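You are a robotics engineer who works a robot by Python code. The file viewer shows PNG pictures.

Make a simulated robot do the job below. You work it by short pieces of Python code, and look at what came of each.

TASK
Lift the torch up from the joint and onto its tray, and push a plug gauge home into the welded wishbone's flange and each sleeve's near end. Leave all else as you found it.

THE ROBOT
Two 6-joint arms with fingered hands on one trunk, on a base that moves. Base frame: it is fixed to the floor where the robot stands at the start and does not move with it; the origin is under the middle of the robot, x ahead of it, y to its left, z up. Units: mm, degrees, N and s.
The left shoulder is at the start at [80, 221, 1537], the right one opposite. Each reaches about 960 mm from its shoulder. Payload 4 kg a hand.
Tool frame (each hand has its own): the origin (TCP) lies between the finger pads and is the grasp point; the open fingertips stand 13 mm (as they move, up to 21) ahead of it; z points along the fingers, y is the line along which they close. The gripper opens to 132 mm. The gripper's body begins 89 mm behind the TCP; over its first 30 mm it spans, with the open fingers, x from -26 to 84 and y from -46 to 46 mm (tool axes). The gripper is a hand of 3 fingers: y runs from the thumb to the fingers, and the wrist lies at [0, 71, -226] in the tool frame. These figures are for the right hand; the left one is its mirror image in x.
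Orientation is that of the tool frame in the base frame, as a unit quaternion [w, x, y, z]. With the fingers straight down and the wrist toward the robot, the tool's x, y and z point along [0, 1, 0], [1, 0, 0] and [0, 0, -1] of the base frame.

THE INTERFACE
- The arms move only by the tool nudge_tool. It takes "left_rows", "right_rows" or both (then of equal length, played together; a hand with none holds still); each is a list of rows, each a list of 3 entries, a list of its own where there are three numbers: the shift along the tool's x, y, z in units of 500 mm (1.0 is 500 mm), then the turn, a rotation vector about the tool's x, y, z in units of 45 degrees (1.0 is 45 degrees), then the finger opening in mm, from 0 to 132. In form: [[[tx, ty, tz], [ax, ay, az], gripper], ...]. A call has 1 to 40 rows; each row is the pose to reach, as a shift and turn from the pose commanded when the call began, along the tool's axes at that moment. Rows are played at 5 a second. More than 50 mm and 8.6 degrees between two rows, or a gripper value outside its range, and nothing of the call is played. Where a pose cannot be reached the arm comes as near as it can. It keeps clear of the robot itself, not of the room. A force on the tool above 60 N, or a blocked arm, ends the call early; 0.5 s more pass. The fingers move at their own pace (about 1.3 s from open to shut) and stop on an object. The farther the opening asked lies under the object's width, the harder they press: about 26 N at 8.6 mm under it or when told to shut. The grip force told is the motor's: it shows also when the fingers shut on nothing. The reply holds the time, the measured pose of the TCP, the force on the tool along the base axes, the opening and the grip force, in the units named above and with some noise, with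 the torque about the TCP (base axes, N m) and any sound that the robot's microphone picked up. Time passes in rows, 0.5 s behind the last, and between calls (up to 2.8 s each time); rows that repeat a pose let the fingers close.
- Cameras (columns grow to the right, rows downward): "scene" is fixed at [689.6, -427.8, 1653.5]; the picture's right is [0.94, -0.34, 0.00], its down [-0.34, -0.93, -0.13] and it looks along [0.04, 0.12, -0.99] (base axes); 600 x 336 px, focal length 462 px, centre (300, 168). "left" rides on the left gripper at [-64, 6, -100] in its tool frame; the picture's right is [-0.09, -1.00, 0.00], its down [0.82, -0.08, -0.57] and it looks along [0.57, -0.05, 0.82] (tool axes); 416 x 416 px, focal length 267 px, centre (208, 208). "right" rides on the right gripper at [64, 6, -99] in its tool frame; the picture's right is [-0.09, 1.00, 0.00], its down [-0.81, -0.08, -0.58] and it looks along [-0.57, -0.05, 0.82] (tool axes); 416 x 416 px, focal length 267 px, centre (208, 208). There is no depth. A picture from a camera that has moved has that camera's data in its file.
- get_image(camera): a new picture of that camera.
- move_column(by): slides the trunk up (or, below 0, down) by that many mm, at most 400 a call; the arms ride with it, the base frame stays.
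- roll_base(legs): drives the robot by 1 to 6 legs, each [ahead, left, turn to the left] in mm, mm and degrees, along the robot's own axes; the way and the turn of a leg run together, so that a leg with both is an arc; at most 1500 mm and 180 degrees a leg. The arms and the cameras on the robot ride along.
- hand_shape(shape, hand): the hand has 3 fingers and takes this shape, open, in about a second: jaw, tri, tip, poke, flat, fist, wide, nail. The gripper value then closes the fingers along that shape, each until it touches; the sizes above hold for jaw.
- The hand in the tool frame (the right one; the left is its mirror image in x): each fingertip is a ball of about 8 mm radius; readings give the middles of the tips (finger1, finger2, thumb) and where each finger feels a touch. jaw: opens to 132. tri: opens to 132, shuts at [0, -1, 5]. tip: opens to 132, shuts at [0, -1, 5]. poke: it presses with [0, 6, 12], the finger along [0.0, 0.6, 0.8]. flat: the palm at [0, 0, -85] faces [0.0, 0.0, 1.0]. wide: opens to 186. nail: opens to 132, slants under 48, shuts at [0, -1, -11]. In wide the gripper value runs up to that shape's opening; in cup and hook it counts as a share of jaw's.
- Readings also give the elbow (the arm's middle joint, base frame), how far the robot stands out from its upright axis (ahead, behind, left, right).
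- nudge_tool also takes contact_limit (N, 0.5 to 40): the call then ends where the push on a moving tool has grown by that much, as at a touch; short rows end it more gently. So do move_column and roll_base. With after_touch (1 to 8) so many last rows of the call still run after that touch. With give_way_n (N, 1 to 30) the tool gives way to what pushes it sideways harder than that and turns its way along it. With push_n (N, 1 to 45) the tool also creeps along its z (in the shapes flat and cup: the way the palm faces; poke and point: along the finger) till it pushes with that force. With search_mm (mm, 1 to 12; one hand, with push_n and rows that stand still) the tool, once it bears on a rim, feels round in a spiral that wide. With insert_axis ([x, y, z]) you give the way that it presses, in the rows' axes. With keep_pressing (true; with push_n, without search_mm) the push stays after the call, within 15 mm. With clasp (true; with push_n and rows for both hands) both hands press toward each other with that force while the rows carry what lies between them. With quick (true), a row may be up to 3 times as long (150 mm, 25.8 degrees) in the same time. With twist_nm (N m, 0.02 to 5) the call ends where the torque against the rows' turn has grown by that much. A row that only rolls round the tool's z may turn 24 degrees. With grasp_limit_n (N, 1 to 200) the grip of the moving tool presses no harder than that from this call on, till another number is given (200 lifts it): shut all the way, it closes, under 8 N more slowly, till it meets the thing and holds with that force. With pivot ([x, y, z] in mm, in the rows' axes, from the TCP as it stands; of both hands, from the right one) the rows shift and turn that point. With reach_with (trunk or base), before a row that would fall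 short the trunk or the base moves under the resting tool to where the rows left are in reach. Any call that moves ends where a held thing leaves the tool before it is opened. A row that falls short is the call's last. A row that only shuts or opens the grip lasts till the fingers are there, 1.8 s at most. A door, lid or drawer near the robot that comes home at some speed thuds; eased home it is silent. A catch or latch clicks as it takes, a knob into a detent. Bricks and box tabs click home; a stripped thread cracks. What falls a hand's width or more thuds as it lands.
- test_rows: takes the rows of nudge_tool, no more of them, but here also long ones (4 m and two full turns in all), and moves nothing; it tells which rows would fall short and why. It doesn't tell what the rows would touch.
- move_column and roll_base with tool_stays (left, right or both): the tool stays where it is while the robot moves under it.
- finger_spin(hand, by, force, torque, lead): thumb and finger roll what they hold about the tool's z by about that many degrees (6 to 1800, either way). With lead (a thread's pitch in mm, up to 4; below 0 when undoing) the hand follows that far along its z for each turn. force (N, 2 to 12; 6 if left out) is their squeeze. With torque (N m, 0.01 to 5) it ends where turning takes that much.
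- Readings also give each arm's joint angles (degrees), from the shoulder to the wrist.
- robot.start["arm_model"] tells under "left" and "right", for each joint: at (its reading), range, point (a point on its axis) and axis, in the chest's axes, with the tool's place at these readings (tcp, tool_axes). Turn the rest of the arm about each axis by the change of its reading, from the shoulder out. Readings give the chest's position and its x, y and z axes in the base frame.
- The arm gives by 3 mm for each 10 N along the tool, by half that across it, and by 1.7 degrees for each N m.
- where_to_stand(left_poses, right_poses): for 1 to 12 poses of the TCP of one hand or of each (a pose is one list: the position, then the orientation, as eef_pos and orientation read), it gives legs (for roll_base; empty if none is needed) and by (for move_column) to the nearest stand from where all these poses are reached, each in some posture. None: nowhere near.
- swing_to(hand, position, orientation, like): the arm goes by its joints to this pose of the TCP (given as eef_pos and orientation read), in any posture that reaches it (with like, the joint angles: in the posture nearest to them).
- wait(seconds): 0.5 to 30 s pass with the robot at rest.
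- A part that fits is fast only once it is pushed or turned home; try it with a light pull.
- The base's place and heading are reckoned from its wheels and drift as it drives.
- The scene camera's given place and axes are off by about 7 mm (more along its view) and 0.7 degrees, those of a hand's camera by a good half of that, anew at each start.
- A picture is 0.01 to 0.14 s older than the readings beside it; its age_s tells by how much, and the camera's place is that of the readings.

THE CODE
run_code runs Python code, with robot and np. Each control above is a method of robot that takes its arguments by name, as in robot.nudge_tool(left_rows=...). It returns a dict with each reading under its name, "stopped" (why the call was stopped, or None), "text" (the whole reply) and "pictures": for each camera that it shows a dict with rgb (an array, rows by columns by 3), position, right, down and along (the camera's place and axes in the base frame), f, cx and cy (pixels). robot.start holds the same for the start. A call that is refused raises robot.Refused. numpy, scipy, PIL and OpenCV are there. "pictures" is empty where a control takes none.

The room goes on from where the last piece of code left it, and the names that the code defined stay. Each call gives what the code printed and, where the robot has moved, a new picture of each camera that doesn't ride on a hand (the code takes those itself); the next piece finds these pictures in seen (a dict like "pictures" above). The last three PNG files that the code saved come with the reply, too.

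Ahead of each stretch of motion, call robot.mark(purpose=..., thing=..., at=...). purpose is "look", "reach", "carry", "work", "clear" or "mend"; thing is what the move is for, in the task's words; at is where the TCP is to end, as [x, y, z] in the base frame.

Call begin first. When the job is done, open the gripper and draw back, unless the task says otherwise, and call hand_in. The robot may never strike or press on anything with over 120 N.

Request:
begin()

```text
The code runs in /workdir/runs/start0.
t: 0.0
left_eef_pos: [559.1, -97.7, 991.1]
left_orientation: [-0.001, 0.707, 0.707, 0.001]
left_force: [1.4, -0.3, 0.1]
left_ft_torque: [0.02, 0.04, 0.0]
left_width: 131.9
left_grip_force: 0.0
left_shape: jaw
left_fingertips: [[-11.5, 73.6, 5.3], [12.5, 73.7, 4.6], [-0.4, -75.1, 3.8]]
left_joint angles: [-30.2, 47.1, 0.0, 33.8, 20.9, -115.2, 33.2]
left_elbow: [340.7, 71.2, 1312.4]
right_eef_pos: [395.7, -467.8, 859.9]
right_orientation: [-0.002, 0.707, 0.707, 0.0]
right_force: [-0.4, 0.3, 0.7]
right_ft_torque: [0.02, 0.01, -0.01]
right_width: 132.1
right_grip_force: 0.0
right_shape: jaw
right_fingertips: [[12.3, 73.2, 5.4], [-12.0, 74.0, 5.1], [0.3, -75.1, 4.1]]
right_joint angles: [32.6, 13.6, 0.0, 66.9, -22.2, -114.0, -35.6]
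right_elbow: [185.0, -286.6, 1182.6]
trunk travel left (down, up): [-790.0, 50.0]
robot x, y, heading: [0.3, -0.8, 0.1]
stands out: [696.0, 290.0, 316.0, 523.0]
chest position: [4.6, -1.7, 1536.7]
chest axes: [[1.0, 0.0, -0.0028], [0.0, 1.0, 0.0015], [0.0028, -0.0015, 1.0]]
at 0 s; pictures: scene
```

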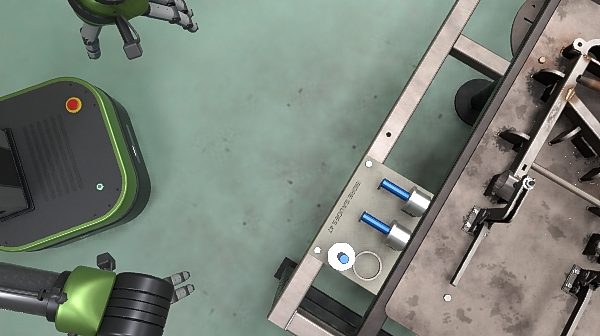

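```python
from PIL import Image
import json
print(robot.start.keys())
print(robot.start['arm_model'])
def save(p,name,s=2):
    im=Image.fromarray(p['rgb'].astype(np.uint8)); im=im.resize((im.width*s,im.height*s),Image.LANCZOS); im.save(name)
P={}
for c in ['scene','left','right']:
    r=robot.get_image(camera=c)
    P[c]=r['pictures'][c]
    print(c,{k:v for k,v in P[c].items() if k!='rgb'})
save(P['scene'],'scene.png',3); save(P['left'],'left.png'); save(P['right'],'right.png')
```

```text
dict_keys(['stopped', 'text', 't', 'left_eef_pos', 'left_orientation', 'left_force', 'left_ft_torque', 'left_width', 'left_grip_force', 'left_shape', 'left_fingertips', 'left_joint angles', 'left_elbow', 'right_eef_pos', 'right_orientation', 'right_force', 'right_ft_torque', 'right_width', 'right_grip_force', 'right_shape', 'right_fingertips', 'right_joint angles', 'right_elbow', 'trunk travel left (down, up)', 'robot x, y, heading', 'stands out', 'chest position', 'chest axes', 'pictures', 'arm_model'])
{'left': {'at': [-30.17, 47.09, 0.0, 33.76, 20.89, -115.2, 33.23], 'range': [[-107.0, 107.0], [-66.0, 124.0], [0.0, 0.0], [2.0, 147.0], [-164.0, 164.0], [-115.0, 115.0], [-172.0, 172.0]], 'point': [[75.5, 223.3, 103.6], [75.7, 223.1, 0.0], [147.2, 181.6, -76.3], [336.2, 71.8, -226.5], [424.5, 20.4, -281.1], [623.1, -95.0, -317.3], [578.4, -95.1, -371.1]], 'axis': [[-0.0028, 0.0015, 1.0], [-0.5025, -0.8646, -0.0001], [0.0, 0.0, 0.0], [-0.5025, -0.8646, -0.0001], [-0.854, 0.4964, 0.1558], [-0.4215, -0.8357, 0.3522], [0.6395, 0.0014, 0.7688]], 'slides': [False, False, False, False, False, False, False], 'tcp': [553.4, -95.4, -543.2], 'tool_axes': [[0.0002, 1.0, -0.002], [1.0, -0.0002, 0.0042], [0.0042, -0.002, -1.0]]}, 'right': {'at': [32.62, 13.6, 0.0, 66.92, -22.25, -113.99, -35.57],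 'range': [[-107.0, 107.0], [-66.0, 124.0], [0.0, 0.0], [2.0, 147.0], [-164.0, 164.0], [-115.0, 115.0], [-172.0, 172.0]], 'point': [[75.5, -218.4, 104.3], [75.7, -218.5, 0.7], [98.3, -232.9, -108.6], [182.1, -286.5, -354.5], [267.9, -341.4, -409.6], [461.2, -465.1, -447.2], [416.5, -465.2, -501.0]], 'axis': [[0.0028, -0.0015, -1.0], [-0.539, -0.8423, -0.0002], [0.0, 0.0, 0.0], [-0.539, -0.8423, -0.0002], [0.8313, -0.5319, -0.1615], [-0.4474, -0.8126, 0.3734], [-0.6393, -0.0013, -0.7689]], 'slides': [False, False, False, False, False, False, False], 'tcp': [391.5, -465.5, -673.1], 'tool_axes': [[0.0002, 1.0, -0.0019], [1.0, -0.0002, 0.0045], [0.0045, -0.0019, -1.0]]}}
scene {'position': array([ 689.6, -427.8, 1653.5]), 'right': array([ 0.9407, -0.3393,  0.    ]), 'down': array([-0.3364, -0.9327, -0.1302]), 'along': array([ 0.0442,  0.1225, -0.9915]), 'f': 461.6, 'cx': 300.0, 'cy': 168.0, 'age_s': 0.112}
left {'position': array([ 565.5, -163. , 1090. ]), 'right': array([-9.955e-01, -9.430e-02,  7.000e-04]), 'down': array([-0.0766,  0.8136,  0.5763]), 'along': array([-0.055 ,  0.5737, -0.8172]), 'f': 267.2, 'cx': 208.0, 'cy': 208.0, 'age_s': 0.031}
right {'position': array([ 401.9, -403.4,  958.7]), 'right': array([ 0.9957, -0.093 , -0.0015]), 'down': array([-0.0753, -0.8153,  0.5741]), 'along': array([-0.0546, -0.5715, -0.8188]), 'f': 267.2, 'cx': 208.0, 'cy': 208.0, 'age_s': 0.048}
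at 0 s; pictures: scene.png, left.png, right.png
```

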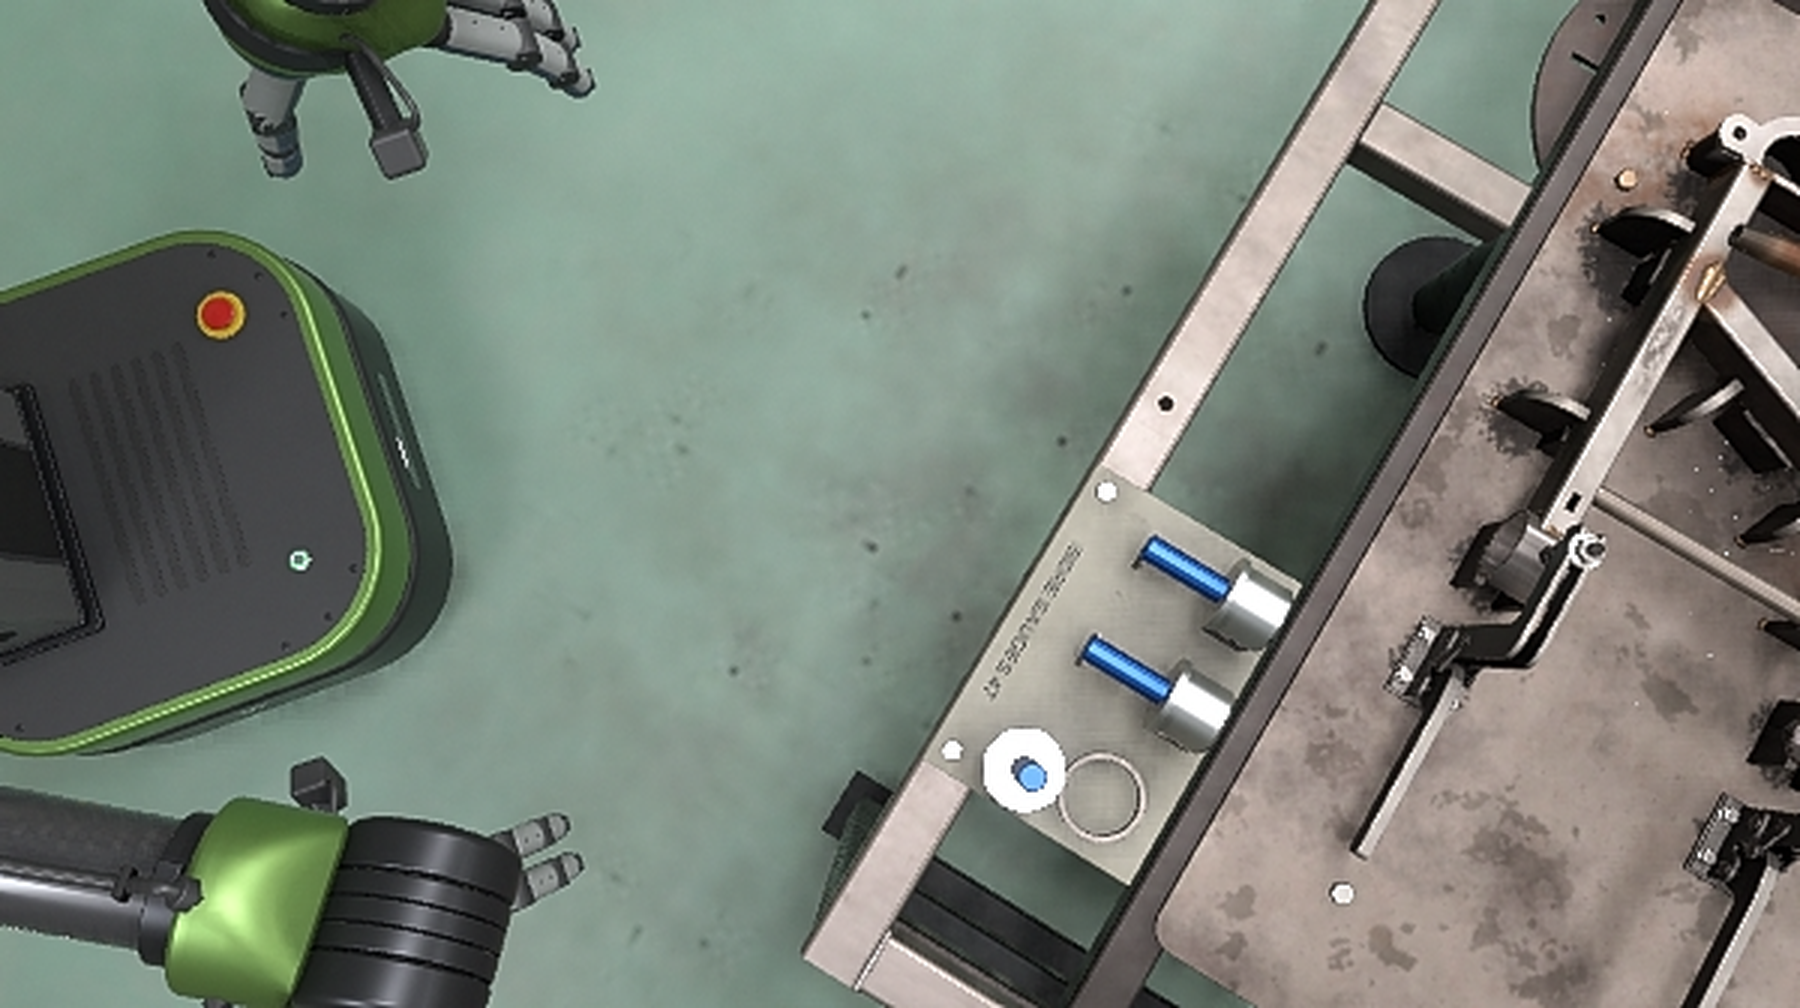

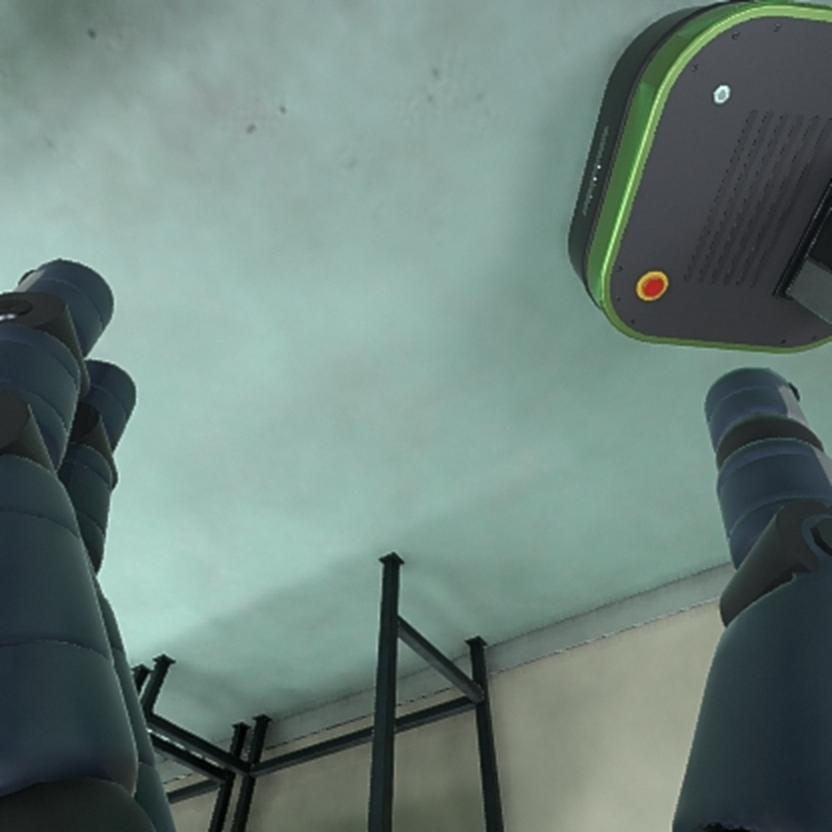

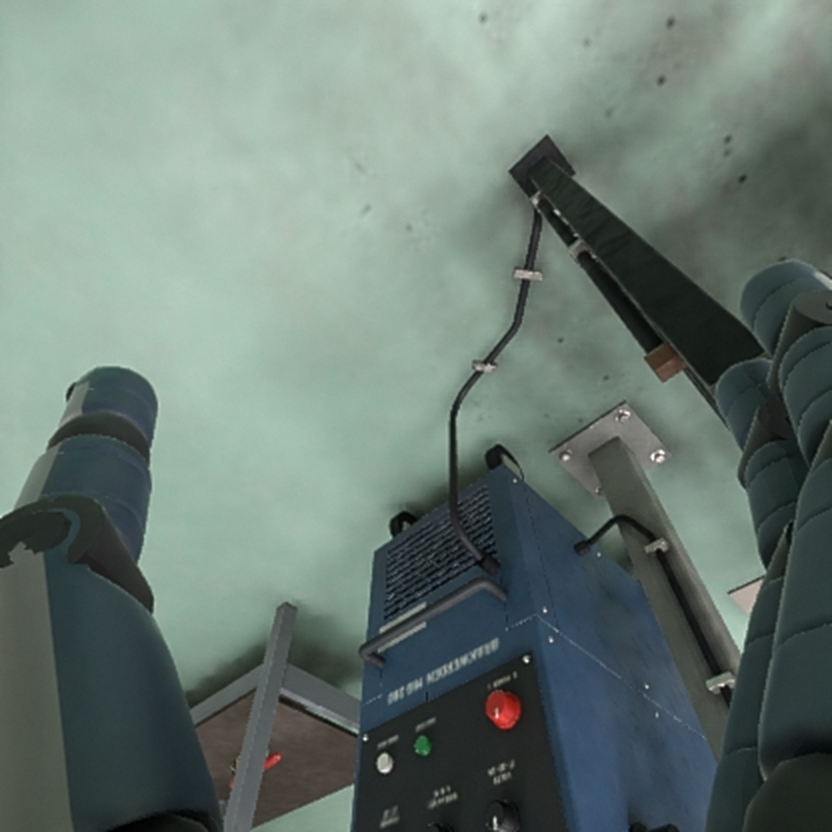

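```python
def crop(p,box,name,s=6):
    im=Image.fromarray(p['rgb'].astype(np.uint8)).crop(box); im=im.resize((im.width*s,im.height*s),Image.BICUBIC); im.save(name)
crop(P['scene'],(440,0,600,200),'a.png',6)
crop(P['scene'],(440,150,600,336),'b.png',6)
crop(P['scene'],(290,140,450,310),'c.png',7)
def ray(p,u,v):
    d=p['along']+p['right']*(u-p['cx'])/p['f']+p['down']*(v-p['cy'])/p['f']
    return np.array(p['position'],float),d/np.linalg.norm(d)
def onz(p,u,v,z):
    o,d=ray(p,u,v); return o+d*(z-o[2])/d[2]
def proj(p,X):
    d=np.array(X,float)-p['position']; z=d@p['along']
    return np.array([p['cx']+p['f']*(d@p['right'])/z,p['cy']+p['f']*(d@p['down'])/z])
S=P['scene']
for z in (700,800,900):
    print(z,[onz(S,u/3,v/3,z).round() for u,v in [(1370,0),(803,958),(1030,775),(1185,568),(1125,668),(1740,132),(1520,555),(1740,235)]])
```

```text
700 [array([1180.,  -78.,  700.]), array([ 568., -575.,  700.]), array([ 752., -514.,  700.]), array([ 902., -419.,  700.]), array([ 838., -469.,  700.]), array([1393., -261.,  700.]), array([1123., -489.,  700.]), array([1361., -331.,  700.])]
800 [array([1129., -114.,  800.]), array([ 581., -559.,  800.]), array([ 746., -505.,  800.]), array([ 880., -420.,  800.]), array([ 823., -464.,  800.]), array([1319., -279.,  800.]), array([1078., -482.,  800.]), array([1290., -341.,  800.])]
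900 [array([1077., -151.,  900.]), array([ 593., -544.,  900.]), array([ 739., -496.,  900.]), array([ 857., -421.,  900.]), array([ 807., -460.,  900.]), array([1245., -296.,  900.]), array([1032., -476.,  900.]), array([1220., -351.,  900.])]
at 0 s; pictures: a.png, b.png, c.png
```

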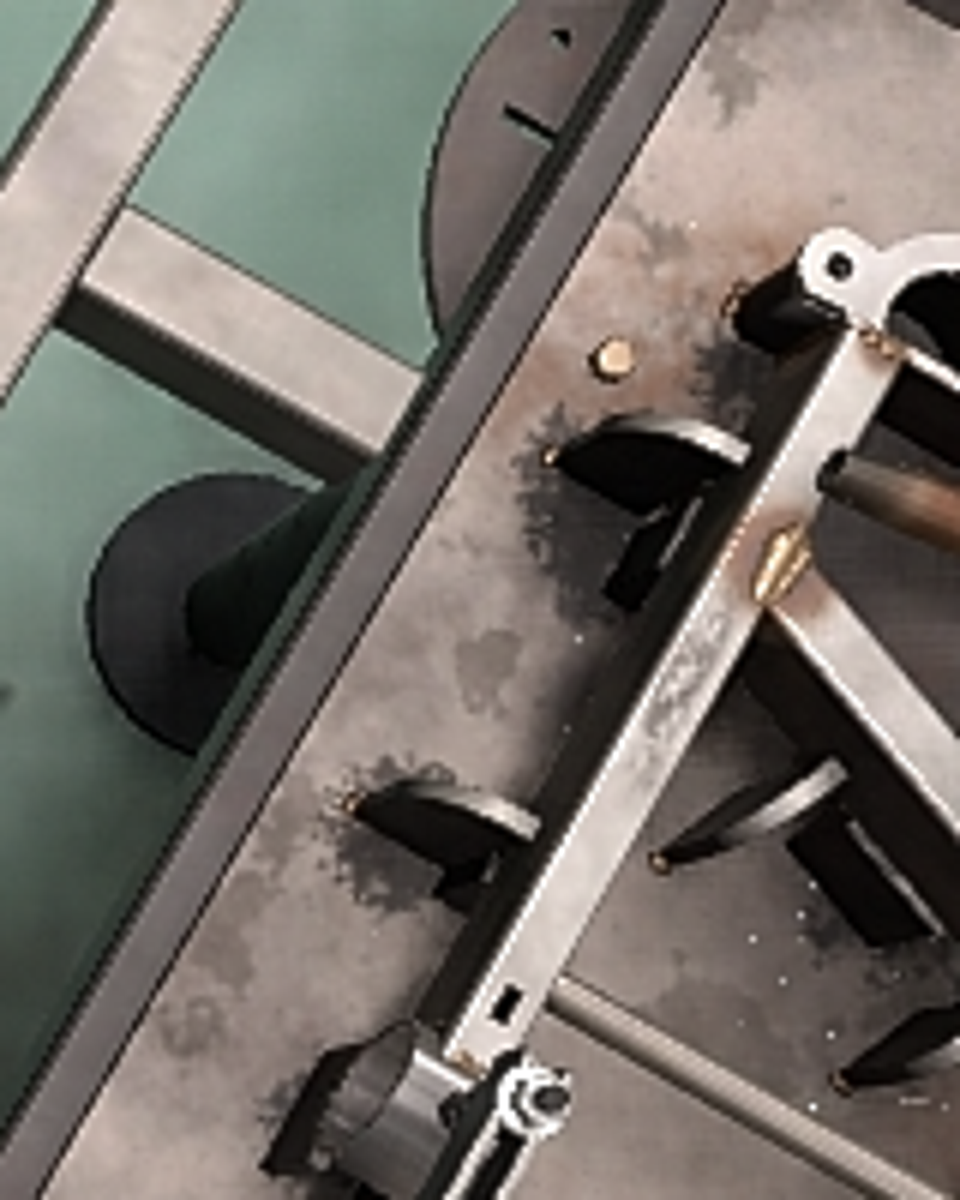

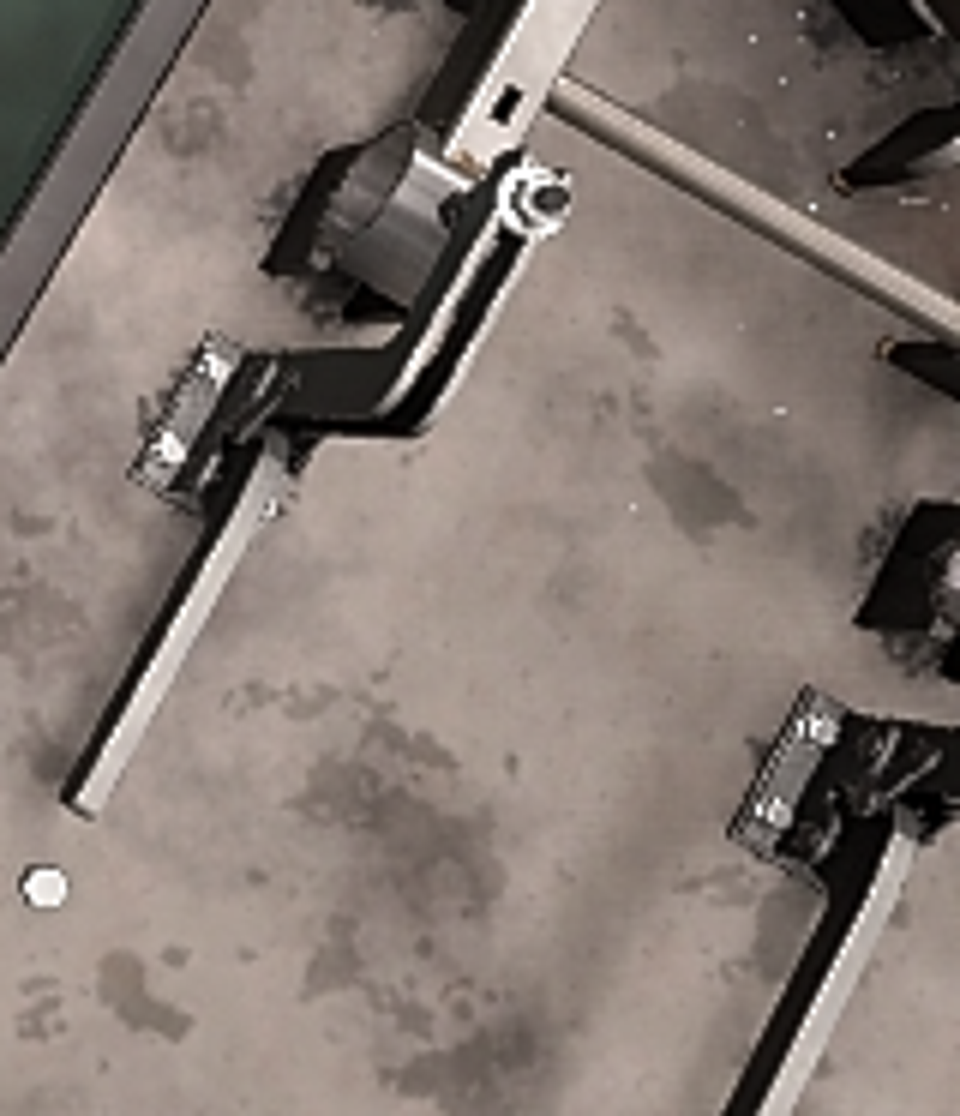

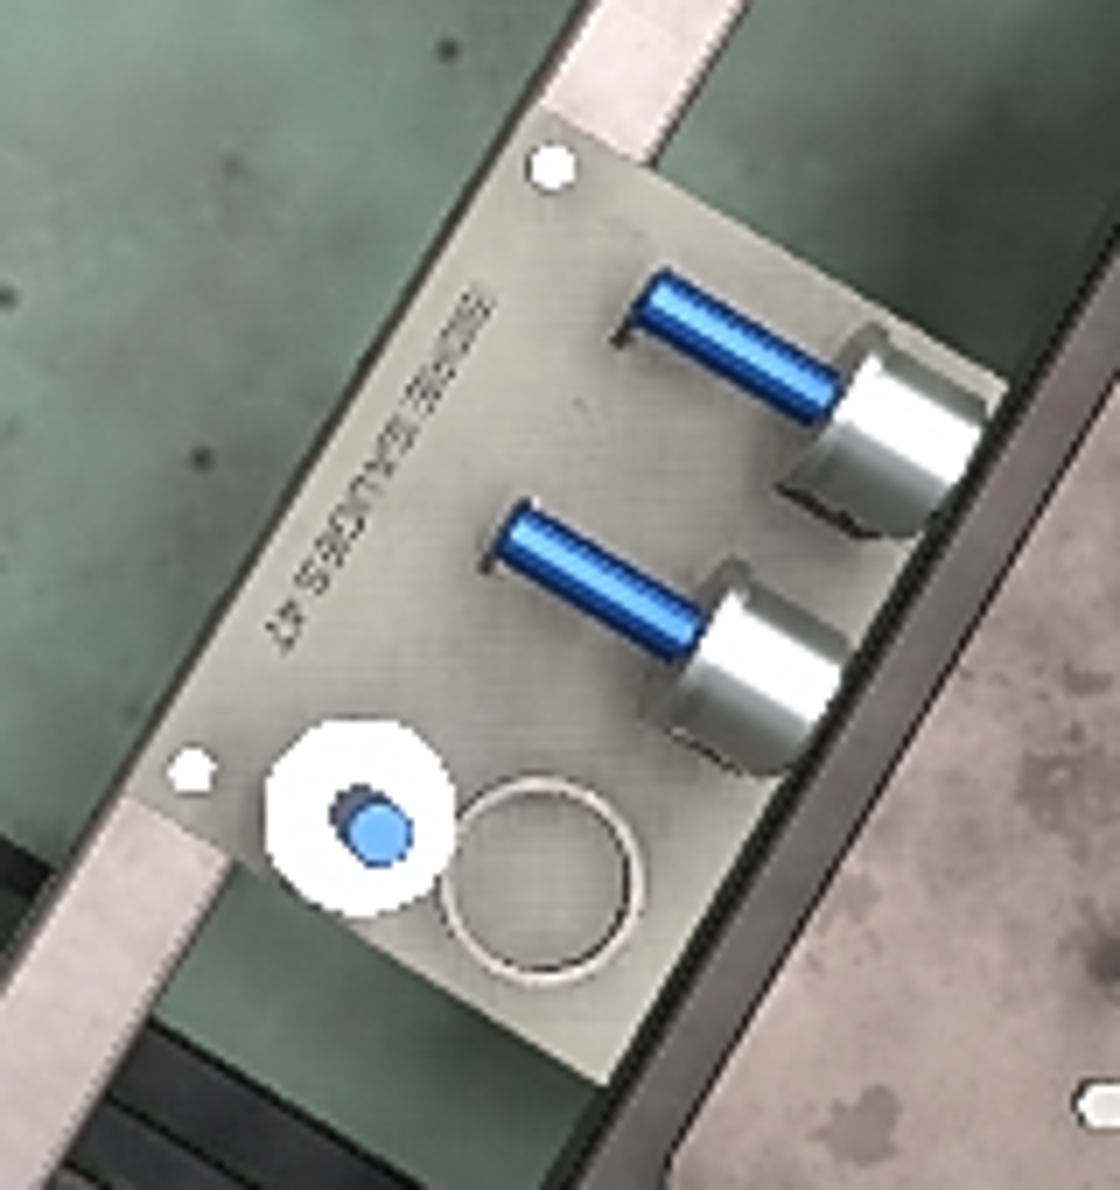

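```python
from scipy.spatial.transform import Rotation as Rot, Slerp
from scipy.optimize import least_squares
import cv2
np.set_printoptions(precision=3,suppress=True,linewidth=160)
AM=robot.start['arm_model']
ST=dict(robot.start)
def upd(r):
    for k,v in r.items():
        if k not in('pictures',): ST[k]=v
    return r
def q2R(q): return Rot.from_quat([q[1],q[2],q[3],q[0]]).as_matrix()
def R2q(R):
    q=Rot.from_matrix(R).as_quat(); return [float(q[3]),float(q[0]),float(q[1]),float(q[2])]
def pose(h): return np.array(ST[h+'_eef_pos'],float),q2R(ST[h+'_orientation'])
def chest(): return np.array(ST['chest position'],float),np.array(ST['chest axes'],float).T
def fk(h,q,ch=None,pts=False):
    m=AM[h]; R=np.eye(3); t=np.zeros(3); PP=[]
    for i in range(7):
        a=np.array(m['axis'][i]); p=np.array(m['point'][i])
        PP.append(R@p+t)
        if np.linalg.norm(a)<.5: continue
        Ri=Rot.from_rotvec(a/np.linalg.norm(a)*np.radians(q[i]-m['at'][i])).as_matrix()
        t=R@(p-Ri@p)+t; R=R@Ri
    c,C=ch if ch is not None else chest()
    P_=C@(R@np.array(m['tcp'])+t)+c; R_=C@R@np.array(m['tool_axes']).T
    if pts: return P_,R_,[C@x+c for x in PP]
    return P_,R_
IDX=[0,1,3,4,5,6]
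def ik(h,p,R,q0,ch=None):
    m=AM[h]; lo=np.array([m['range'][i][0] for i in IDX]); hi=np.array([m['range'][i][1] for i in IDX])
    def full(x):
        q=np.zeros(7); q[IDX]=x; return q
    def f(x):
        P_,R_=fk(h,full(x),ch)
        return np.r_[P_-p,300*Rot.from_matrix(R_@R.T).as_rotvec()]
    s=least_squares(f,np.clip(np.array(q0,float)[IDX],lo+.01,hi-.01),bounds=(lo,hi),max_nfev=60)
    return full(s.x),np.linalg.norm(s.fun)
def ikall(h,p,R,ch=None):
    out=[]
    for a4,a5,a6 in [(0,-60,0),(0,60,0),(90,60,-90),(-90,60,90),(90,-60,-90),(-90,-60,90),(140,60,140),(-140,60,-140),(0,-60,140),(0,-60,-140),(0,60,140),(0,60,-140)]:
        q,e=ik(h,p,R,[0,30,0,70,a4,a5,a6],ch)
        if e<1 and not any(np.abs(q-o).max()<2 for o in out): out.append(q)
    return out
def Rz(d): return Rot.from_euler('z',d,degrees=True).as_matrix()
def Ry(d): return Rot.from_euler('y',d,degrees=True).as_matrix()
def Rx(d): return Rot.from_euler('x',d,degrees=True).as_matrix()
RD=np.array([[0,1,0],[1,0,0],[0,0,-1.]]).T
for h in('left','right'):
    print(fk(h,ST[h+'_joint angles']),pose(h))
# camera in tool frame
CAM={}
for h in('left','right'):
    p,R=pose(h); c=P[h]
    CAM[h]=(R.T@(c['position']-p),R.T@np.array([c['right'],c['down'],c['along']]).T)
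    print(CAM[h])
for z in (0,100,200,250): print(z,[onz(S,u/3,v/3,z).round() for u,v in [(452,560),(350,310),(220,315)]])
```

```text
(array([556.567, -96.777, 992.102]), array([[ 0.001,  1.   ,  0.002],
       [ 1.   , -0.001, -0.001],
       [-0.001,  0.002, -1.   ]])) (array([559.1, -97.7, 991.1]), array([[ 0.   ,  1.   ,  0.   ],
       [ 1.   ,  0.   ,  0.003],
       [ 0.003,  0.   , -1.   ]]))
(array([ 394.28 , -465.777,  861.688]), array([[-0.   ,  1.   ,  0.002],
       [ 1.   ,  0.   ,  0.001],
       [ 0.001,  0.002, -1.   ]])) (array([ 395.7, -467.8,  859.9]), array([[ 0.   ,  1.   , -0.003],
       [ 1.   ,  0.   ,  0.003],
       [ 0.003, -0.003, -1.   ]]))
(array([-65.02 ,   6.4  , -99.084]), array([[-0.094,  0.815,  0.571],
       [-0.996, -0.077, -0.055],
       [-0.001, -0.574,  0.819]]))
(array([ 64.679,   5.921, -98.635]), array([[-0.093, -0.814, -0.574],
       [ 0.996, -0.077, -0.052],
       [-0.002, -0.576,  0.817]]))
0 [array([ 236., -105.,    0.]), array([210., 231.,   0.]), array([ 58., 279.,   0.])]
100 [array([ 263., -125.,  100.]), array([239., 191., 100.]), array([ 96., 237., 100.])]
200 [array([ 290., -144.,  200.]), array([268., 152., 200.]), array([135., 194., 200.])]
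250 [array([ 304., -154.,  250.]), array([283., 132., 250.]), array([154., 172., 250.])]
at 0 s; pictures: none, as the robot has not moved
```

```python
print('welder',[onz(P['right'],u/2,v/2,z).round() for u,v,z in [(545,165,0),(505,465,0),(400,525,0),(610,445,0),(287,605,0)]])
print('left',[onz(P['left'],u/2,v/2,0).round() for u,v in [(390,560),(477,642),(162,660)]])
for h,sg in(('right',1),('left',-1)):
  for nm,yaw in(('B',90),('A',-90)):
    for tilt in (0,30,60):
        R=Ry(-tilt)@Rz(sg*yaw)@RD
        print(h,nm,tilt,[q.round() .tolist() for q in ikall(h,np.array([520,-sg*200,1250.]),R)])
```

```text
welder [array([ 597., -589.,    0.]), array([  532., -1231.,     0.]), array([  266., -1408.,     0.]), array([  770., -1193.,     0.]), array([  -99., -1708.,     0.])]
left [array([ 521., 1150.,    0.]), array([ 183., 1561.,    0.]), array([1319., 1783.,    0.])]
right B 0 []
right B 30 []
right B 60 [[-20.0, -8.0, 0.0, 141.0, -57.0, -88.0, -69.0], [-20.0, -8.0, 0.0, 141.0, 123.0, 88.0, 111.0]]
right A 0 []
right A 30 [[9.0, 12.0, 0.0, 135.0, 49.0, -114.0, 105.0], [9.0, 12.0, 0.0, 135.0, -131.0, 114.0, -75.0]]
right A 60 [[12.0, -10.0, 0.0, 142.0, 50.0, -83.0, 72.0], [12.0, -10.0, 0.0, 142.0, -130.0, 83.0, -108.0]]
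left B 0 []
left B 30 []
left B 60 [[-21.0, -8.0, 0.0, 141.0, -57.0, -88.0, -68.0], [-21.0, -8.0, 0.0, 141.0, 123.0, 88.0, 112.0]]
left A 0 []
left A 30 [[9.0, 12.0, 0.0, 136.0, 49.0, -114.0, 105.0], [9.0, 12.0, 0.0, 136.0, -131.0, 114.0, -75.0]]
left A 60 [[11.0, -10.0, 0.0, 143.0, 50.0, -83.0, 72.0], [11.0, -10.0, 0.0, 143.0, -130.0, 83.0, -108.0]]
at 0 s; pictures: none, as the robot has not moved
```

```python
def mkch(x,y,hd,z=1537.):
    C=Rz(hd); return (np.array([x,y,0])+C@np.array([4.6,-1,0])+[0,0,z],C)
def armpos(h,w,ch):
    m=AM[h]
    def f(x):
        q=np.array(m['at'],float); q[[0,1,3]]=x
        return fk(h,q,ch,True)[2][5]-w
    s=least_squares(f,[0,30,70],bounds=([-107,-66,2],[107,124,147]))
    q=np.array(m['at'],float); q[[0,1,3]]=s.x
    PP=fk(h,q,ch,True)[2]
    d=PP[5]-PP[4]
    return s.x,d/np.linalg.norm(d),np.linalg.norm(s.fun)
WR=np.array([0,70,-226.]); FL=np.array([0,-.6395,.7688])
def bend(h,p,R,ch):
    x,d,e=armpos(h,np.array(p)+R@WR,ch)
    return np.degrees(np.arccos(d@(R@FL))),e,x
ch0=mkch(0,0,0,1580)
print(bend('right',*pose('right'),chest()))
for nm,yaw in(('0',0),('B',90),('A',-90),('180',180)):
  for tilt in (0,20,40):
    print(nm,tilt)
    for z in (800,950,1100,1250):
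        print('   ',z,[ '%4.0f%s'%(lambda b:(b[0],'!' if b[1]>1 else ' '))(bend('right',[x,-150,z],Ry(-tilt)@Rz(yaw)@RD,ch0)) for x in (400,500,600,700,800,900)])
```

```text
(np.float64(113.52210996428343), np.float64(2.4116620165382783e-13), array([32.742, 14.19 , 65.79 ]))
0 0
    800 [' 101 ', '  88!', '  93!', '  97!', ' 101!', ' 104!']
    950 [' 130 ', ' 125 ', ' 107 ', ' 106!', ' 109!', ' 112!']
    1100 [' 154 ', ' 150 ', ' 140 ', ' 116!', ' 118!', ' 120!']
    1250 [' 173 ', ' 170 ', ' 160 ', ' 141 ', ' 128!', ' 129!']
0 20
    800 ['  86 ', '  82 ', '  69!', '  74!', '  79!', '  82!']
    950 [' 112 ', ' 112 ', ' 106 ', '  83!', '  87!', '  90!']
    1100 [' 138 ', ' 136 ', ' 130 ', ' 119 ', '  97!', '  99!']
    1250 [' 166 ', ' 160 ', ' 152 ', ' 140 ', ' 114 ', ' 109!']
0 40
    800 ['  63 ', '  63 ', '  54 ', '  50!', '  54!', '  59!']
    950 ['  88 ', '  90 ', '  88 ', '  80 ', '  63!', '  67!']
    1100 [' 114 ', ' 115 ', ' 113 ', ' 106 ', '  93 ', '  76!']
    1250 [' 145!', ' 143 ', ' 136 ', ' 127 ', ' 114 ', '  87!']
B 0
    800 ['  84 ', '  75 ', '  69!', '  71!', '  73!', '  75!']
    950 [' 106 ', ' 101 ', '  93 ', '  78!', '  79!', '  81!']
    1100 [' 125 ', ' 120 ', ' 113 ', ' 101 ', '  87!', '  88!']
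    1250 [' 141 ', ' 135 ', ' 127 ', ' 117 ', '  96!', '  96!']
B 20
    800 ['  76 ', '  69 ', '  57!', '  58!', '  59!', '  61!']
    950 ['  94 ', '  89 ', '  84 ', '  73 ', '  65!', '  66!']
    1100 [' 112 ', ' 107 ', ' 102 ', '  94 ', '  79 ', '  72!']
    1250 [' 130 ', ' 124 ', ' 117 ', ' 109 ', '  97 ', '  80!']
B 40
    800 ['  71 ', '  62 ', '  53!', '  52!', '  51!', '  51!']
    950 ['  85 ', '  77 ', '  71 ', '  64 ', '  54!', '  54!']
    1100 [' 100 ', '  92 ', '  87 ', '  81 ', '  72 ', '  59!']
    1250 [' 115!', ' 108 ', ' 102 ', '  96 ', '  87 ', '  73 ']
A 0
    800 ['  71 ', '  67 ', '  60!', '  63!', '  66!', '  69!']
    950 ['  91 ', '  90 ', '  85 ', '  70!', '  73!', '  75!']
    1100 [' 111 ', ' 109 ', ' 104 ', '  95 ', '  80!', '  82!']
    1250 [' 129 ', ' 125 ', ' 120 ', ' 111 ', '  89!', '  89!']
A 20
    800 ['  55 ', '  55 ', '  47 ', '  48!', '  51!', '  53!']
    950 ['  73 ', '  74 ', '  73 ', '  66 ', '  56!', '  58!']
    1100 ['  92 ', '  94 ', '  91 ', '  86 ', '  74 ', '  65!']
    1250 [' 115!', ' 114 ', ' 109 ', ' 102 ', '  92 ', '  73!']
A 40
    800 ['  41 ', '  42 ', '  40 ', '  40!', '  41!', '  42!']
    950 ['  52 ', '  55 ', '  55 ', '  52 ', '  43!', '  45!']
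    1100 ['  68 ', '  73 ', '  73 ', '  70 ', '  64 ', '  49!']
    1250 ['  88!', '  95 ', '  92 ', '  88 ', '  80 ', '  67 ']
180 0
    800 ['  28 ', '  26 ', '  13 ', '  13!', '  17!', '  21!']
    950 ['  52 ', '  53 ', '  50 ', '  40 ', '  25!', '  29!']
    1100 ['  78 ', '  78 ', '  74 ', '  66 ', '  50 ', '  38!']
    1250 [' 109 ', ' 104 ', '  97 ', '  87 ', '  72 ', '  49!']
180 20
    800 ['  19 ', '  12 ', '  12 ', '  16!', '  11!', '   7!']
    950 ['  29 ', '  28 ', '  27 ', '  22 ', '   6!', '   6!']
    1100 ['  50 ', '  52 ', '  51 ', '  47 ', '  37 ', '  14!']
    1250 ['  76!', '  80 ', '  76 ', '  69 ', '  59 ', '  41 ']
180 40
    800 ['  46 ', '  40 ', '  48!', '  41!', '  35!', '  30!']
    950 ['  31 ', '  18 ', '  13 ', '  12 ', '  28!', '  23!']
    1100 ['  32 ', '  25 ', '  24 ', '  21 ', '  15 ', '   9 ']
    1250 ['  46!', '  49 ', '  48 ', '  44 ', '  37 ', '  25 ']
at 0 s; pictures: none, as the robot has not moved
```

```python
def path(p0,R0,wps,vmax=42.,wmax=7.5,ease=True,n=None,blend=0):
    """wps: list of (p,R[,grip]); smooth rows through them"""
    Ps=[np.array(p0,float)]+[np.array(w[0],float) for w in wps]; Rs=[R0]+[w[1] for w in wps]
    dp=[];dR=[];seg=[]
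    for i in range(len(wps)):
        a=np.degrees(Rot.from_matrix(Rs[i].T@Rs[i+1]).magnitude()); L=max(np.linalg.norm(Ps[i+1]-Ps[i])/vmax,a/wmax,1e-3); seg.append(L)
    cum=np.r_[0,np.cumsum(seg)]; T=cum[-1]
    N=n or int(np.ceil(T+(2 if ease else 0)))
    if ease and N>3:
        k=min(2,N//2); v=np.ones(N)
        for j in range(k): v[j]=v[N-1-j]=(j+.75)/(k+.5)
        s=np.cumsum(v)/v.sum()*T
    else: s=np.arange(1,N+1)/N*T
    sl=Slerp(cum,Rot.from_matrix(np.array(Rs)))
    def at(x):
        x=min(max(x,0),T); return np.array([np.interp(x,cum,[p[j] for p in Ps]) for j in range(3)]),sl([x])[0]
    out=[]
    for x in s:
        b=min(blend,x,T-x)
        if b>1e-6:
            sm=[at(x+d) for d in np.linspace(-b,b,9)]
            p=np.mean([a[0] for a in sm],0); R=Rot.concatenate([a[1] for a in sm]).mean().as_matrix()
        else:
            p,R=at(x); R=R.as_matrix()
        out.append((p,R))
    return out
def torows(p0,R0,pl,g):
    gs=g if hasattr(g,'__len__') else [g]*len(pl)
    return [[(R0.T@(p-p0)/500).tolist(),(Rot.from_matrix(R0.T@R).as_rotvec(degrees=True)/45).tolist(),float(gg)] for (p,R),gg in zip(pl,gs)]
def chk(h,pl,ch=None,q=None,verbose=True):
    q=np.array(ST[h+'_joint angles'] if q is None else q,float); Q=[];E=[]
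    for p,R in pl:
        q,e=ik(h,p,R,q,ch); Q.append(q);E.append(e)
    Q=np.array(Q)
    if verbose: print(h,'maxerr %.1f'%max(E),'min',Q.min(0).round(),'max',Q.max(0).round(),'end',Q[-1].round(),'maxstep',np.abs(np.diff(Q,axis=0)).max().round() if len(Q)>1 else 0)
    return Q,E
def brief(r,hs=('left','right')):
    print('t',r.get('t'),'stopped:',r.get('stopped'))
    for h in hs:
        if h+'_eef_pos' in r: print(h,r[h+'_eef_pos'],r[h+'_orientation'],'F',r[h+'_force'],'T',r[h+'_ft_torque'],'w',r[h+'_width'],r[h+'_grip_force'],'q',r[h+'_joint angles'])
    print('base',r.get('robot x, y, heading'),'chest',r.get('chest position'))
    known=('left_','right_','t:','trunk travel','robot x','stands out','chest ')
    for l in r['text'].split('\n'):
        if not l.startswith(known) or 'touch' in l: print('  >',l)
PICS=[]
def snap(c,name=None,s=2):
    p=robot.get_image(camera=c)['pictures'][c]; p['cam']=c; PICS.append(p)
    if name: save(p,name,s)
    print('pic',len(PICS)-1,c,p['position'],p['along'])
    return p
RB={'right':Rz(90)@RD,'left':Rz(-90)@RD}
tl=(np.array([540,200,1190.]),Rz(-10)@Ry(-38)@RB['left']); tr=(np.array([540,-230,1190.]),Ry(-38)@RB['right'])
pL=path(*pose('left'),[tl],n=16); pR=path(*pose('right'),[tr],n=16)
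chk('left',pL);chk('right',pR)
rl=torows(*pose('left'),pL,132); rr=torows(*pose('right'),pR,132)
print(robot.test_rows(left_rows=rl,right_rows=rr)['text'])
```

```text
left maxerr 304.4 min [ -30.   48.    0.    2.  -54. -115.  -52.] max [-20.  70.   0.  31.  19. -92.  31.] end [-20.  70.   0.   2. -54. -92. -52.] maxstep 12.0
right maxerr 6.2 min [ -11.   -1.    0.   69.  -47. -115.  -87.] max [ 32.  13.   0. 131. -23. -99. -37.] end [-11.   2.   0. 131. -47. -99. -87.] maxstep 8.0
left hand would fall short: row 1, 2, 3, 4, 5, 6, 7, 8, 9, 10, 11, 12, 13, 14, 15, 16 (row 1: joint 5 at its end (1 is at the shoulder); short by 6.0 mm and 1.0 degrees; another posture of the arm reaches the last pose; with reach_with the robot looks for a place from which the rows are in reach)
right hand would fall short: row 3, 4, 5 (row 3: joint 5 at its end (1 is at the shoulder); short by 22.0 mm and 4.0 degrees; another posture of the arm reaches the last pose; with reach_with the robot looks for a place from which the rows are in reach)
left fingertips at the last pose, as now bent (base frame): [[519.0, 130.0, 1179.0], [538.0, 126.0, 1193.0], [554.0, 275.0, 1186.0]]
right fingertips at the last pose, as now bent (base frame): [[532.0, -155.0, 1180.0], [551.0, -155.0, 1195.0], [541.0, -304.0, 1188.0]]
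at 0 s; pictures: scene
```

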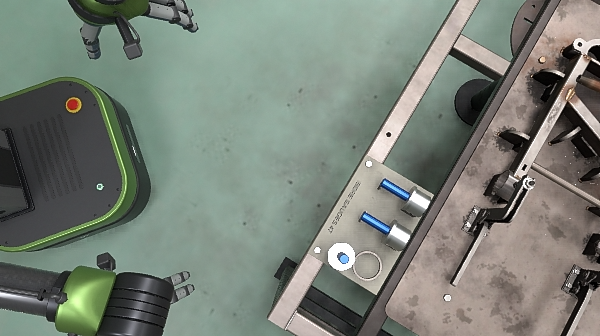

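```python
def jpath(h,p1,R1,n=None,qlike=None,ch=None,p0R0=None,q0=None):
    q0=np.array(ST[h+'_joint angles'] if q0 is None else q0,float)
    p0,R0=p0R0 or pose(h)
    q0,_=ik(h,p0,R0,q0,ch)
    q1,e=ik(h,p1,R1,qlike if qlike is not None else q0,ch)
    wps=[fk(h,q0+(q1-q0)*s,ch) for s in np.linspace(0,1,21)[1:-1]]+[(p1,R1)]
    print(h,'jpath end',q1.round(),'err %.1f'%e)
    return path(p0,R0,wps,n=n)
ql=[-11,2,0,131,-47,-99,-87]
pL=jpath('left',*tl,n=16,qlike=ql); pR=jpath('right',*tr,n=16,qlike=ql)
chk('left',pL);chk('right',pR)
print(np.array([np.r_[a[0],b[0]] for a,b in zip(pL,pR)]).round())
rl=torows(*pose('left'),pL,132); rr=torows(*pose('right'),pR,132)
print(robot.test_rows(left_rows=rl,right_rows=rr)['text'])
```

```text
left jpath end [-12.   1.   0. 132. -41. -95. -92.] err 0.0
right jpath end [-11.   2.   0. 131. -47. -99. -87.] err 0.0
left maxerr 0.0 min [ -30.    1.    0.   33.  -41. -114.  -92.] max [-12.  48.   0. 132.  19. -95.  30.] end [-12.   1.   0. 132. -41. -95. -92.] maxstep 10.0
right maxerr 0.0 min [ -11.    2.    0.   67.  -47. -113.  -87.] max [ 32.  14.   0. 131. -23. -99. -37.] end [-11.   2.   0. 131. -47. -99. -87.] maxstep 5.0
[[ 566.  -96.  990.  403. -466.  864.]
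 [ 583.  -92.  989.  419. -461.  875.]
 [ 604.  -84.  991.  442. -452.  892.]
 [ 622.  -75.  996.  463. -441.  911.]
 [ 637.  -62. 1005.  483. -427.  930.]
 [ 647.  -48. 1016.  501. -412.  951.]
 [ 654.  -31. 1029.  516. -395.  973.]
 [ 655.  -11. 1045.  530. -377.  997.]
 [ 652.   12. 1062.  540. -357. 1021.]
 [ 645.   38. 1081.  548. -337. 1047.]
 [ 633.   66. 1100.  553. -315. 1074.]
 [ 616.   97. 1121.  555. -293. 1101.]
 [ 594.  131. 1144.  554. -272. 1130.]
 [ 568.  166. 1167.  549. -250. 1159.]
 [ 549.  190. 1183.  543. -236. 1181.]
 [ 540.  200. 1190.  540. -230. 1190.]]
every row is in reach
left fingertips at the last pose, as now bent (base frame): [[519.0, 130.0, 1179.0], [538.0, 126.0, 1193.0], [554.0, 275.0, 1186.0]]
right fingertips at the last pose, as now bent (base frame): [[532.0, -155.0, 1180.0], [551.0, -155.0, 1195.0], [541.0, -304.0, 1188.0]]
at 0 s; pictures: scene
```

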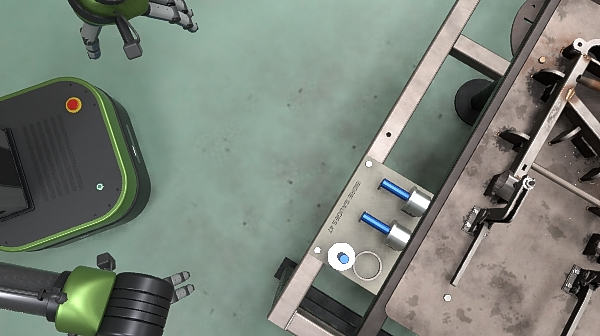

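```python
robot.mark(purpose='reach',thing='torch',at=[540,200,1190])
r=upd(robot.nudge_tool(left_rows=rl,right_rows=rr)); brief(r)
def save(p,name,s=2,rot=None):
    im=Image.fromarray(p['rgb'].astype(np.uint8)); im=im.resize((int(im.width*s),int(im.height*s)),Image.BICUBIC)
    if rot: im=im.rotate(rot)
    im.save(name)
a=snap('left');b=snap('right'); save(a,'left.png',2.5,180); save(b,'right.png',2.5,180)
```

```text
Traceback (most recent call last):
  File "code8", line 3, in <module>
    r=upd(robot.nudge_tool(left_rows=rl,right_rows=rr)); brief(r)
          ~~~~~~~~~~~~~~~~^^^^^^^^^^^^^^^^^^^^^^^^^^^^
Refused: row 3 steps farther than a row can; nothing moved
at 0 s; pictures: scene
```

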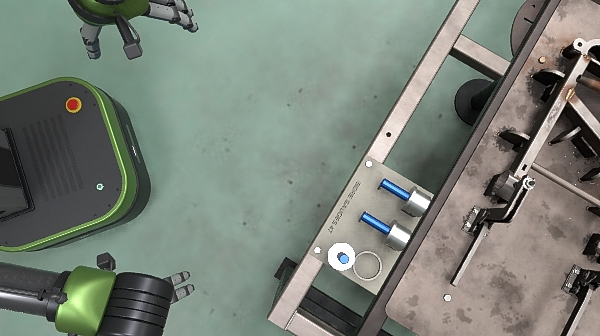

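```python
def save(p,name,s=2,rot=None):
    im=Image.fromarray(p['rgb'].astype(np.uint8)); im=im.resize((int(im.width*s),int(im.height*s)),Image.BICUBIC)
    if rot: im=im.rotate(rot)
    im.save(name)
n=max(len(jpath('left',*tl,qlike=ql)),len(jpath('right',*tr,qlike=ql))); print(n)
pL=jpath('left',*tl,n=n,qlike=ql); pR=jpath('right',*tr,n=n,qlike=ql)
rl=torows(*pose('left'),pL,132); rr=torows(*pose('right'),pR,132)
r=upd(robot.nudge_tool(left_rows=rl,right_rows=rr)); brief(r)
a=snap('left');b=snap('right'); save(a,'left.png',2.5,180); save(b,'right.png',2.5,180)
```

```text
left jpath end [-12.   1.   0. 132. -41. -95. -92.] err 0.0
right jpath end [-11.   2.   0. 131. -47. -99. -87.] err 0.0
19
left jpath end [-12.   1.   0. 132. -41. -95. -92.] err 0.0
right jpath end [-11.   2.   0. 131. -47. -99. -87.] err 0.0
t 5.2 stopped: None
left [538.7, 201.1, 1189.0] [0.029, 0.942, -0.081, 0.324] F [0.0, 0.2, -0.2] T [0.0, 0.0, 0.0] w 131.9 0.0 q [-12.0, 0.2, 0.0, 132.8, -41.5, -94.8, -91.9]
right [539.1, -227.7, 1190.5] [0.325, -0.001, 0.946, -0.002] F [-0.1, 0.0, -0.5] T [0.01, 0.0, -0.01] w 132.1 0.1 q [-11.6, 1.6, 0.0, 131.4, -47.5, -99.5, -87.2]
base [0.3, -0.8, 0.1] chest [1.5, 0.1, 1536.4]
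  > left joints allow a turn about the tool's z of: [70.0, -30.0]
  > right joints allow a turn about the tool's z of: [20.0, -80.0]
pic 0 left [ 427.7  214.5 1228.8] [ 0.95  -0.111 -0.291]
pic 1 right [ 426.9 -221.6 1227.9] [ 0.955 -0.055 -0.293]
at 5 s; pictures: scene, left.png, right.png
```

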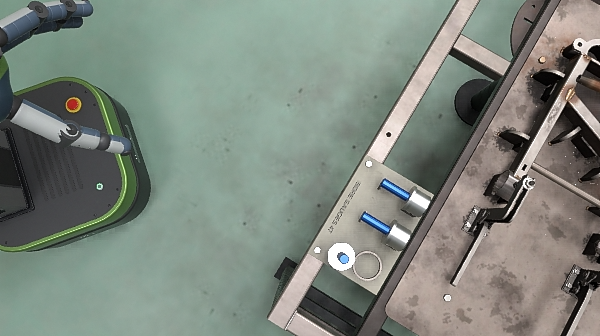

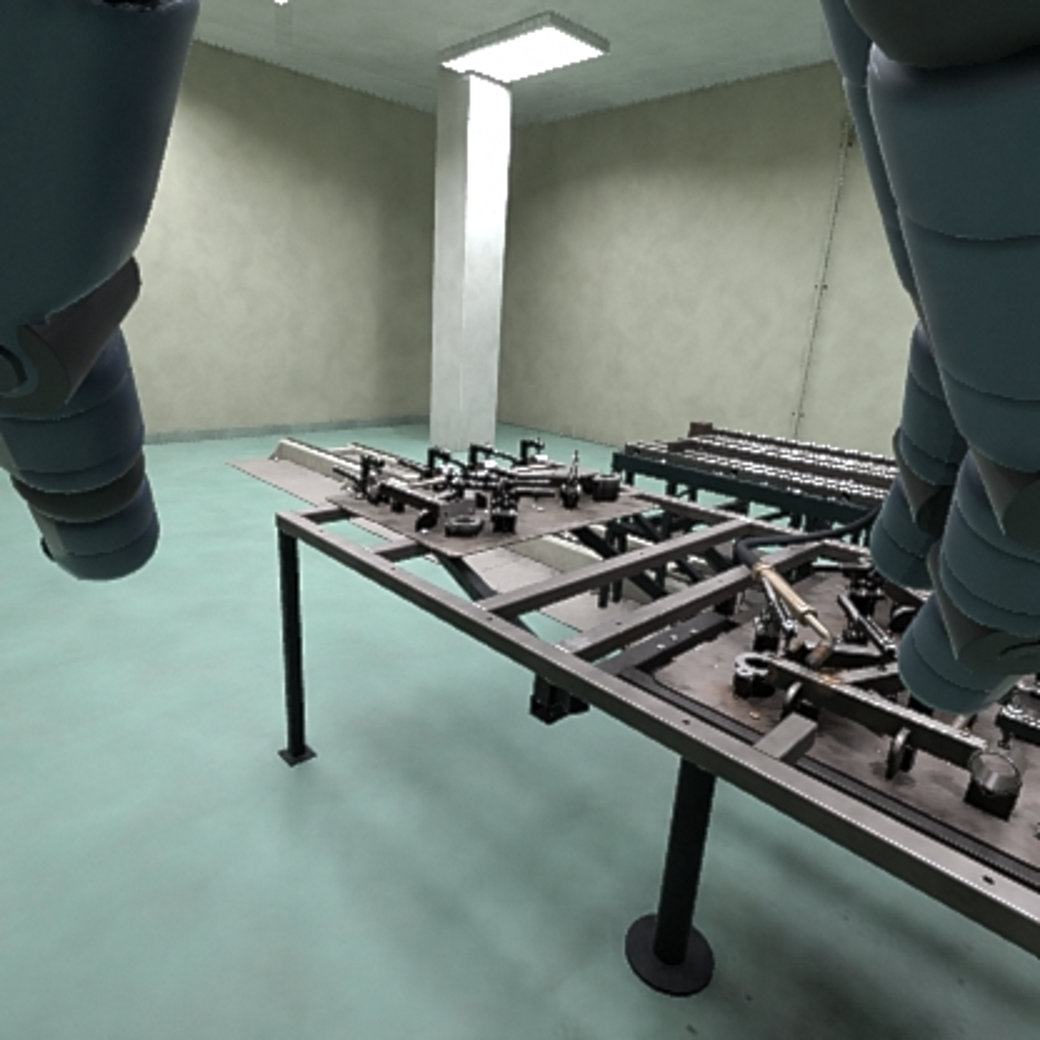

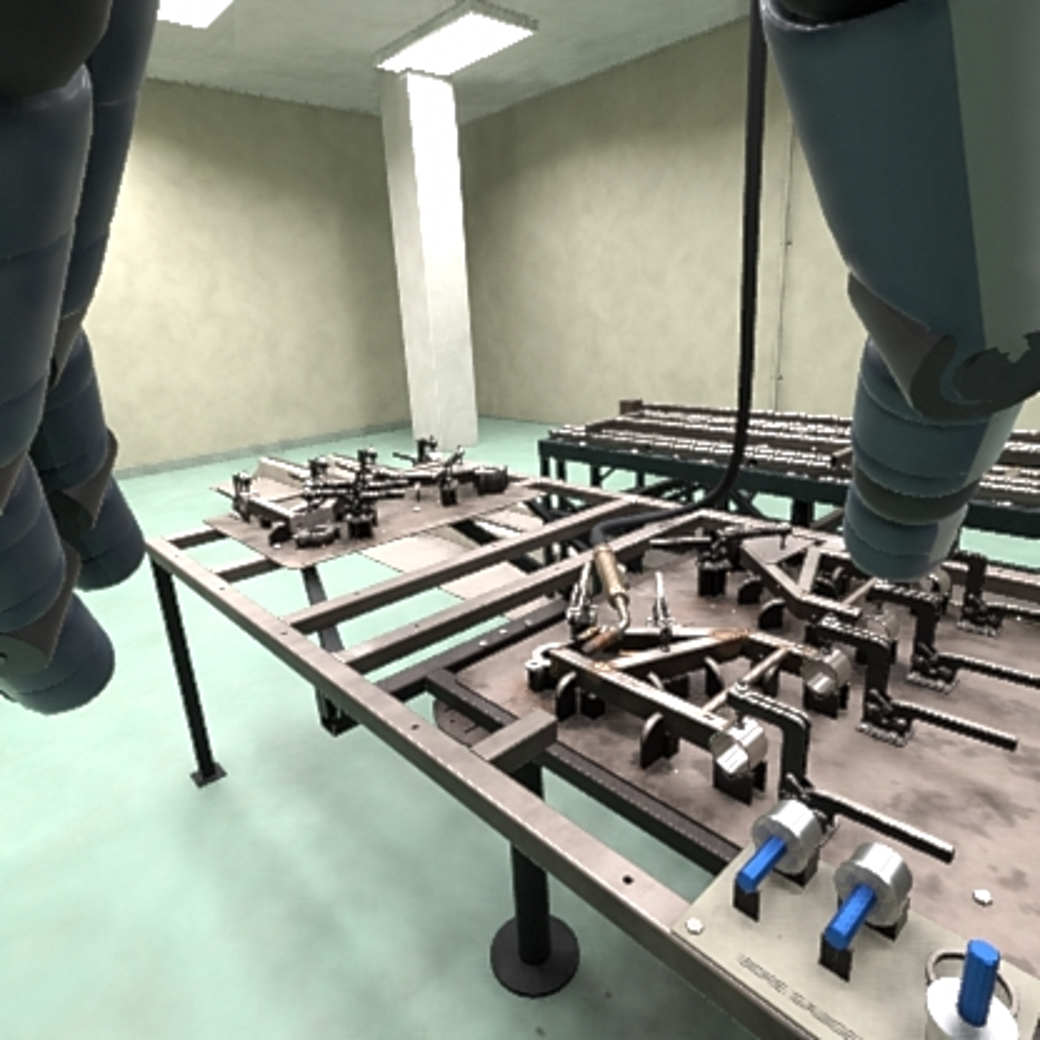

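```python
from PIL import ImageDraw
def flip(p):
    q=dict(p); q['rgb']=np.ascontiguousarray(p['rgb'][::-1,::-1]); q['right']=-p['right']; q['down']=-p['down']; return q
def zoom(p,box,name,s=6,gamma=1.0,marks=None,lines=None,grid=10):
    a=p['rgb'].astype(float)/255; a=(a**gamma*255).astype(np.uint8)
    im=Image.fromarray(a).crop(box); im=im.resize((int(im.width*s),int(im.height*s)),Image.BICUBIC)
    d=ImageDraw.Draw(im)
    if grid:
      for u in range(-(-box[0]//grid)*grid,box[2],grid):
        x=(u-box[0])*s; d.line([x,0,x,8],fill=(255,255,0)); d.text((x+2,8),str(u),fill=(255,255,0))
      for v in range(-(-box[1]//grid)*grid,box[3],grid):
        y=(v-box[1])*s; d.line([0,y,8,y],fill=(255,255,0)); d.text((10,y-5),str(v),fill=(255,255,0))
    def T(X):
        uv=proj(p,X); return ((uv[0]-box[0])*s,(uv[1]-box[1])*s)
    for X in (marks if marks is not None else []):
        x,y=T(X); d.ellipse([x-3,y-3,x+3,y+3],outline=(255,0,0))
    for L in (lines if lines is not None else []):
        d.line([T(X) for X in L],fill=(0,255,0),width=1)
    im.save(name)
L0=flip(PICS[0]);R1=flip(PICS[1])
zoom(R1,(200,190,360,330),'a.png',7,.7)
zoom(L0,(260,190,416,335),'b.png',7,.7)
zoom(R1,(270,190,416,416),'c.png',5,.7)
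```

```text
at 5 s; pictures: a.png, b.png, c.png
```

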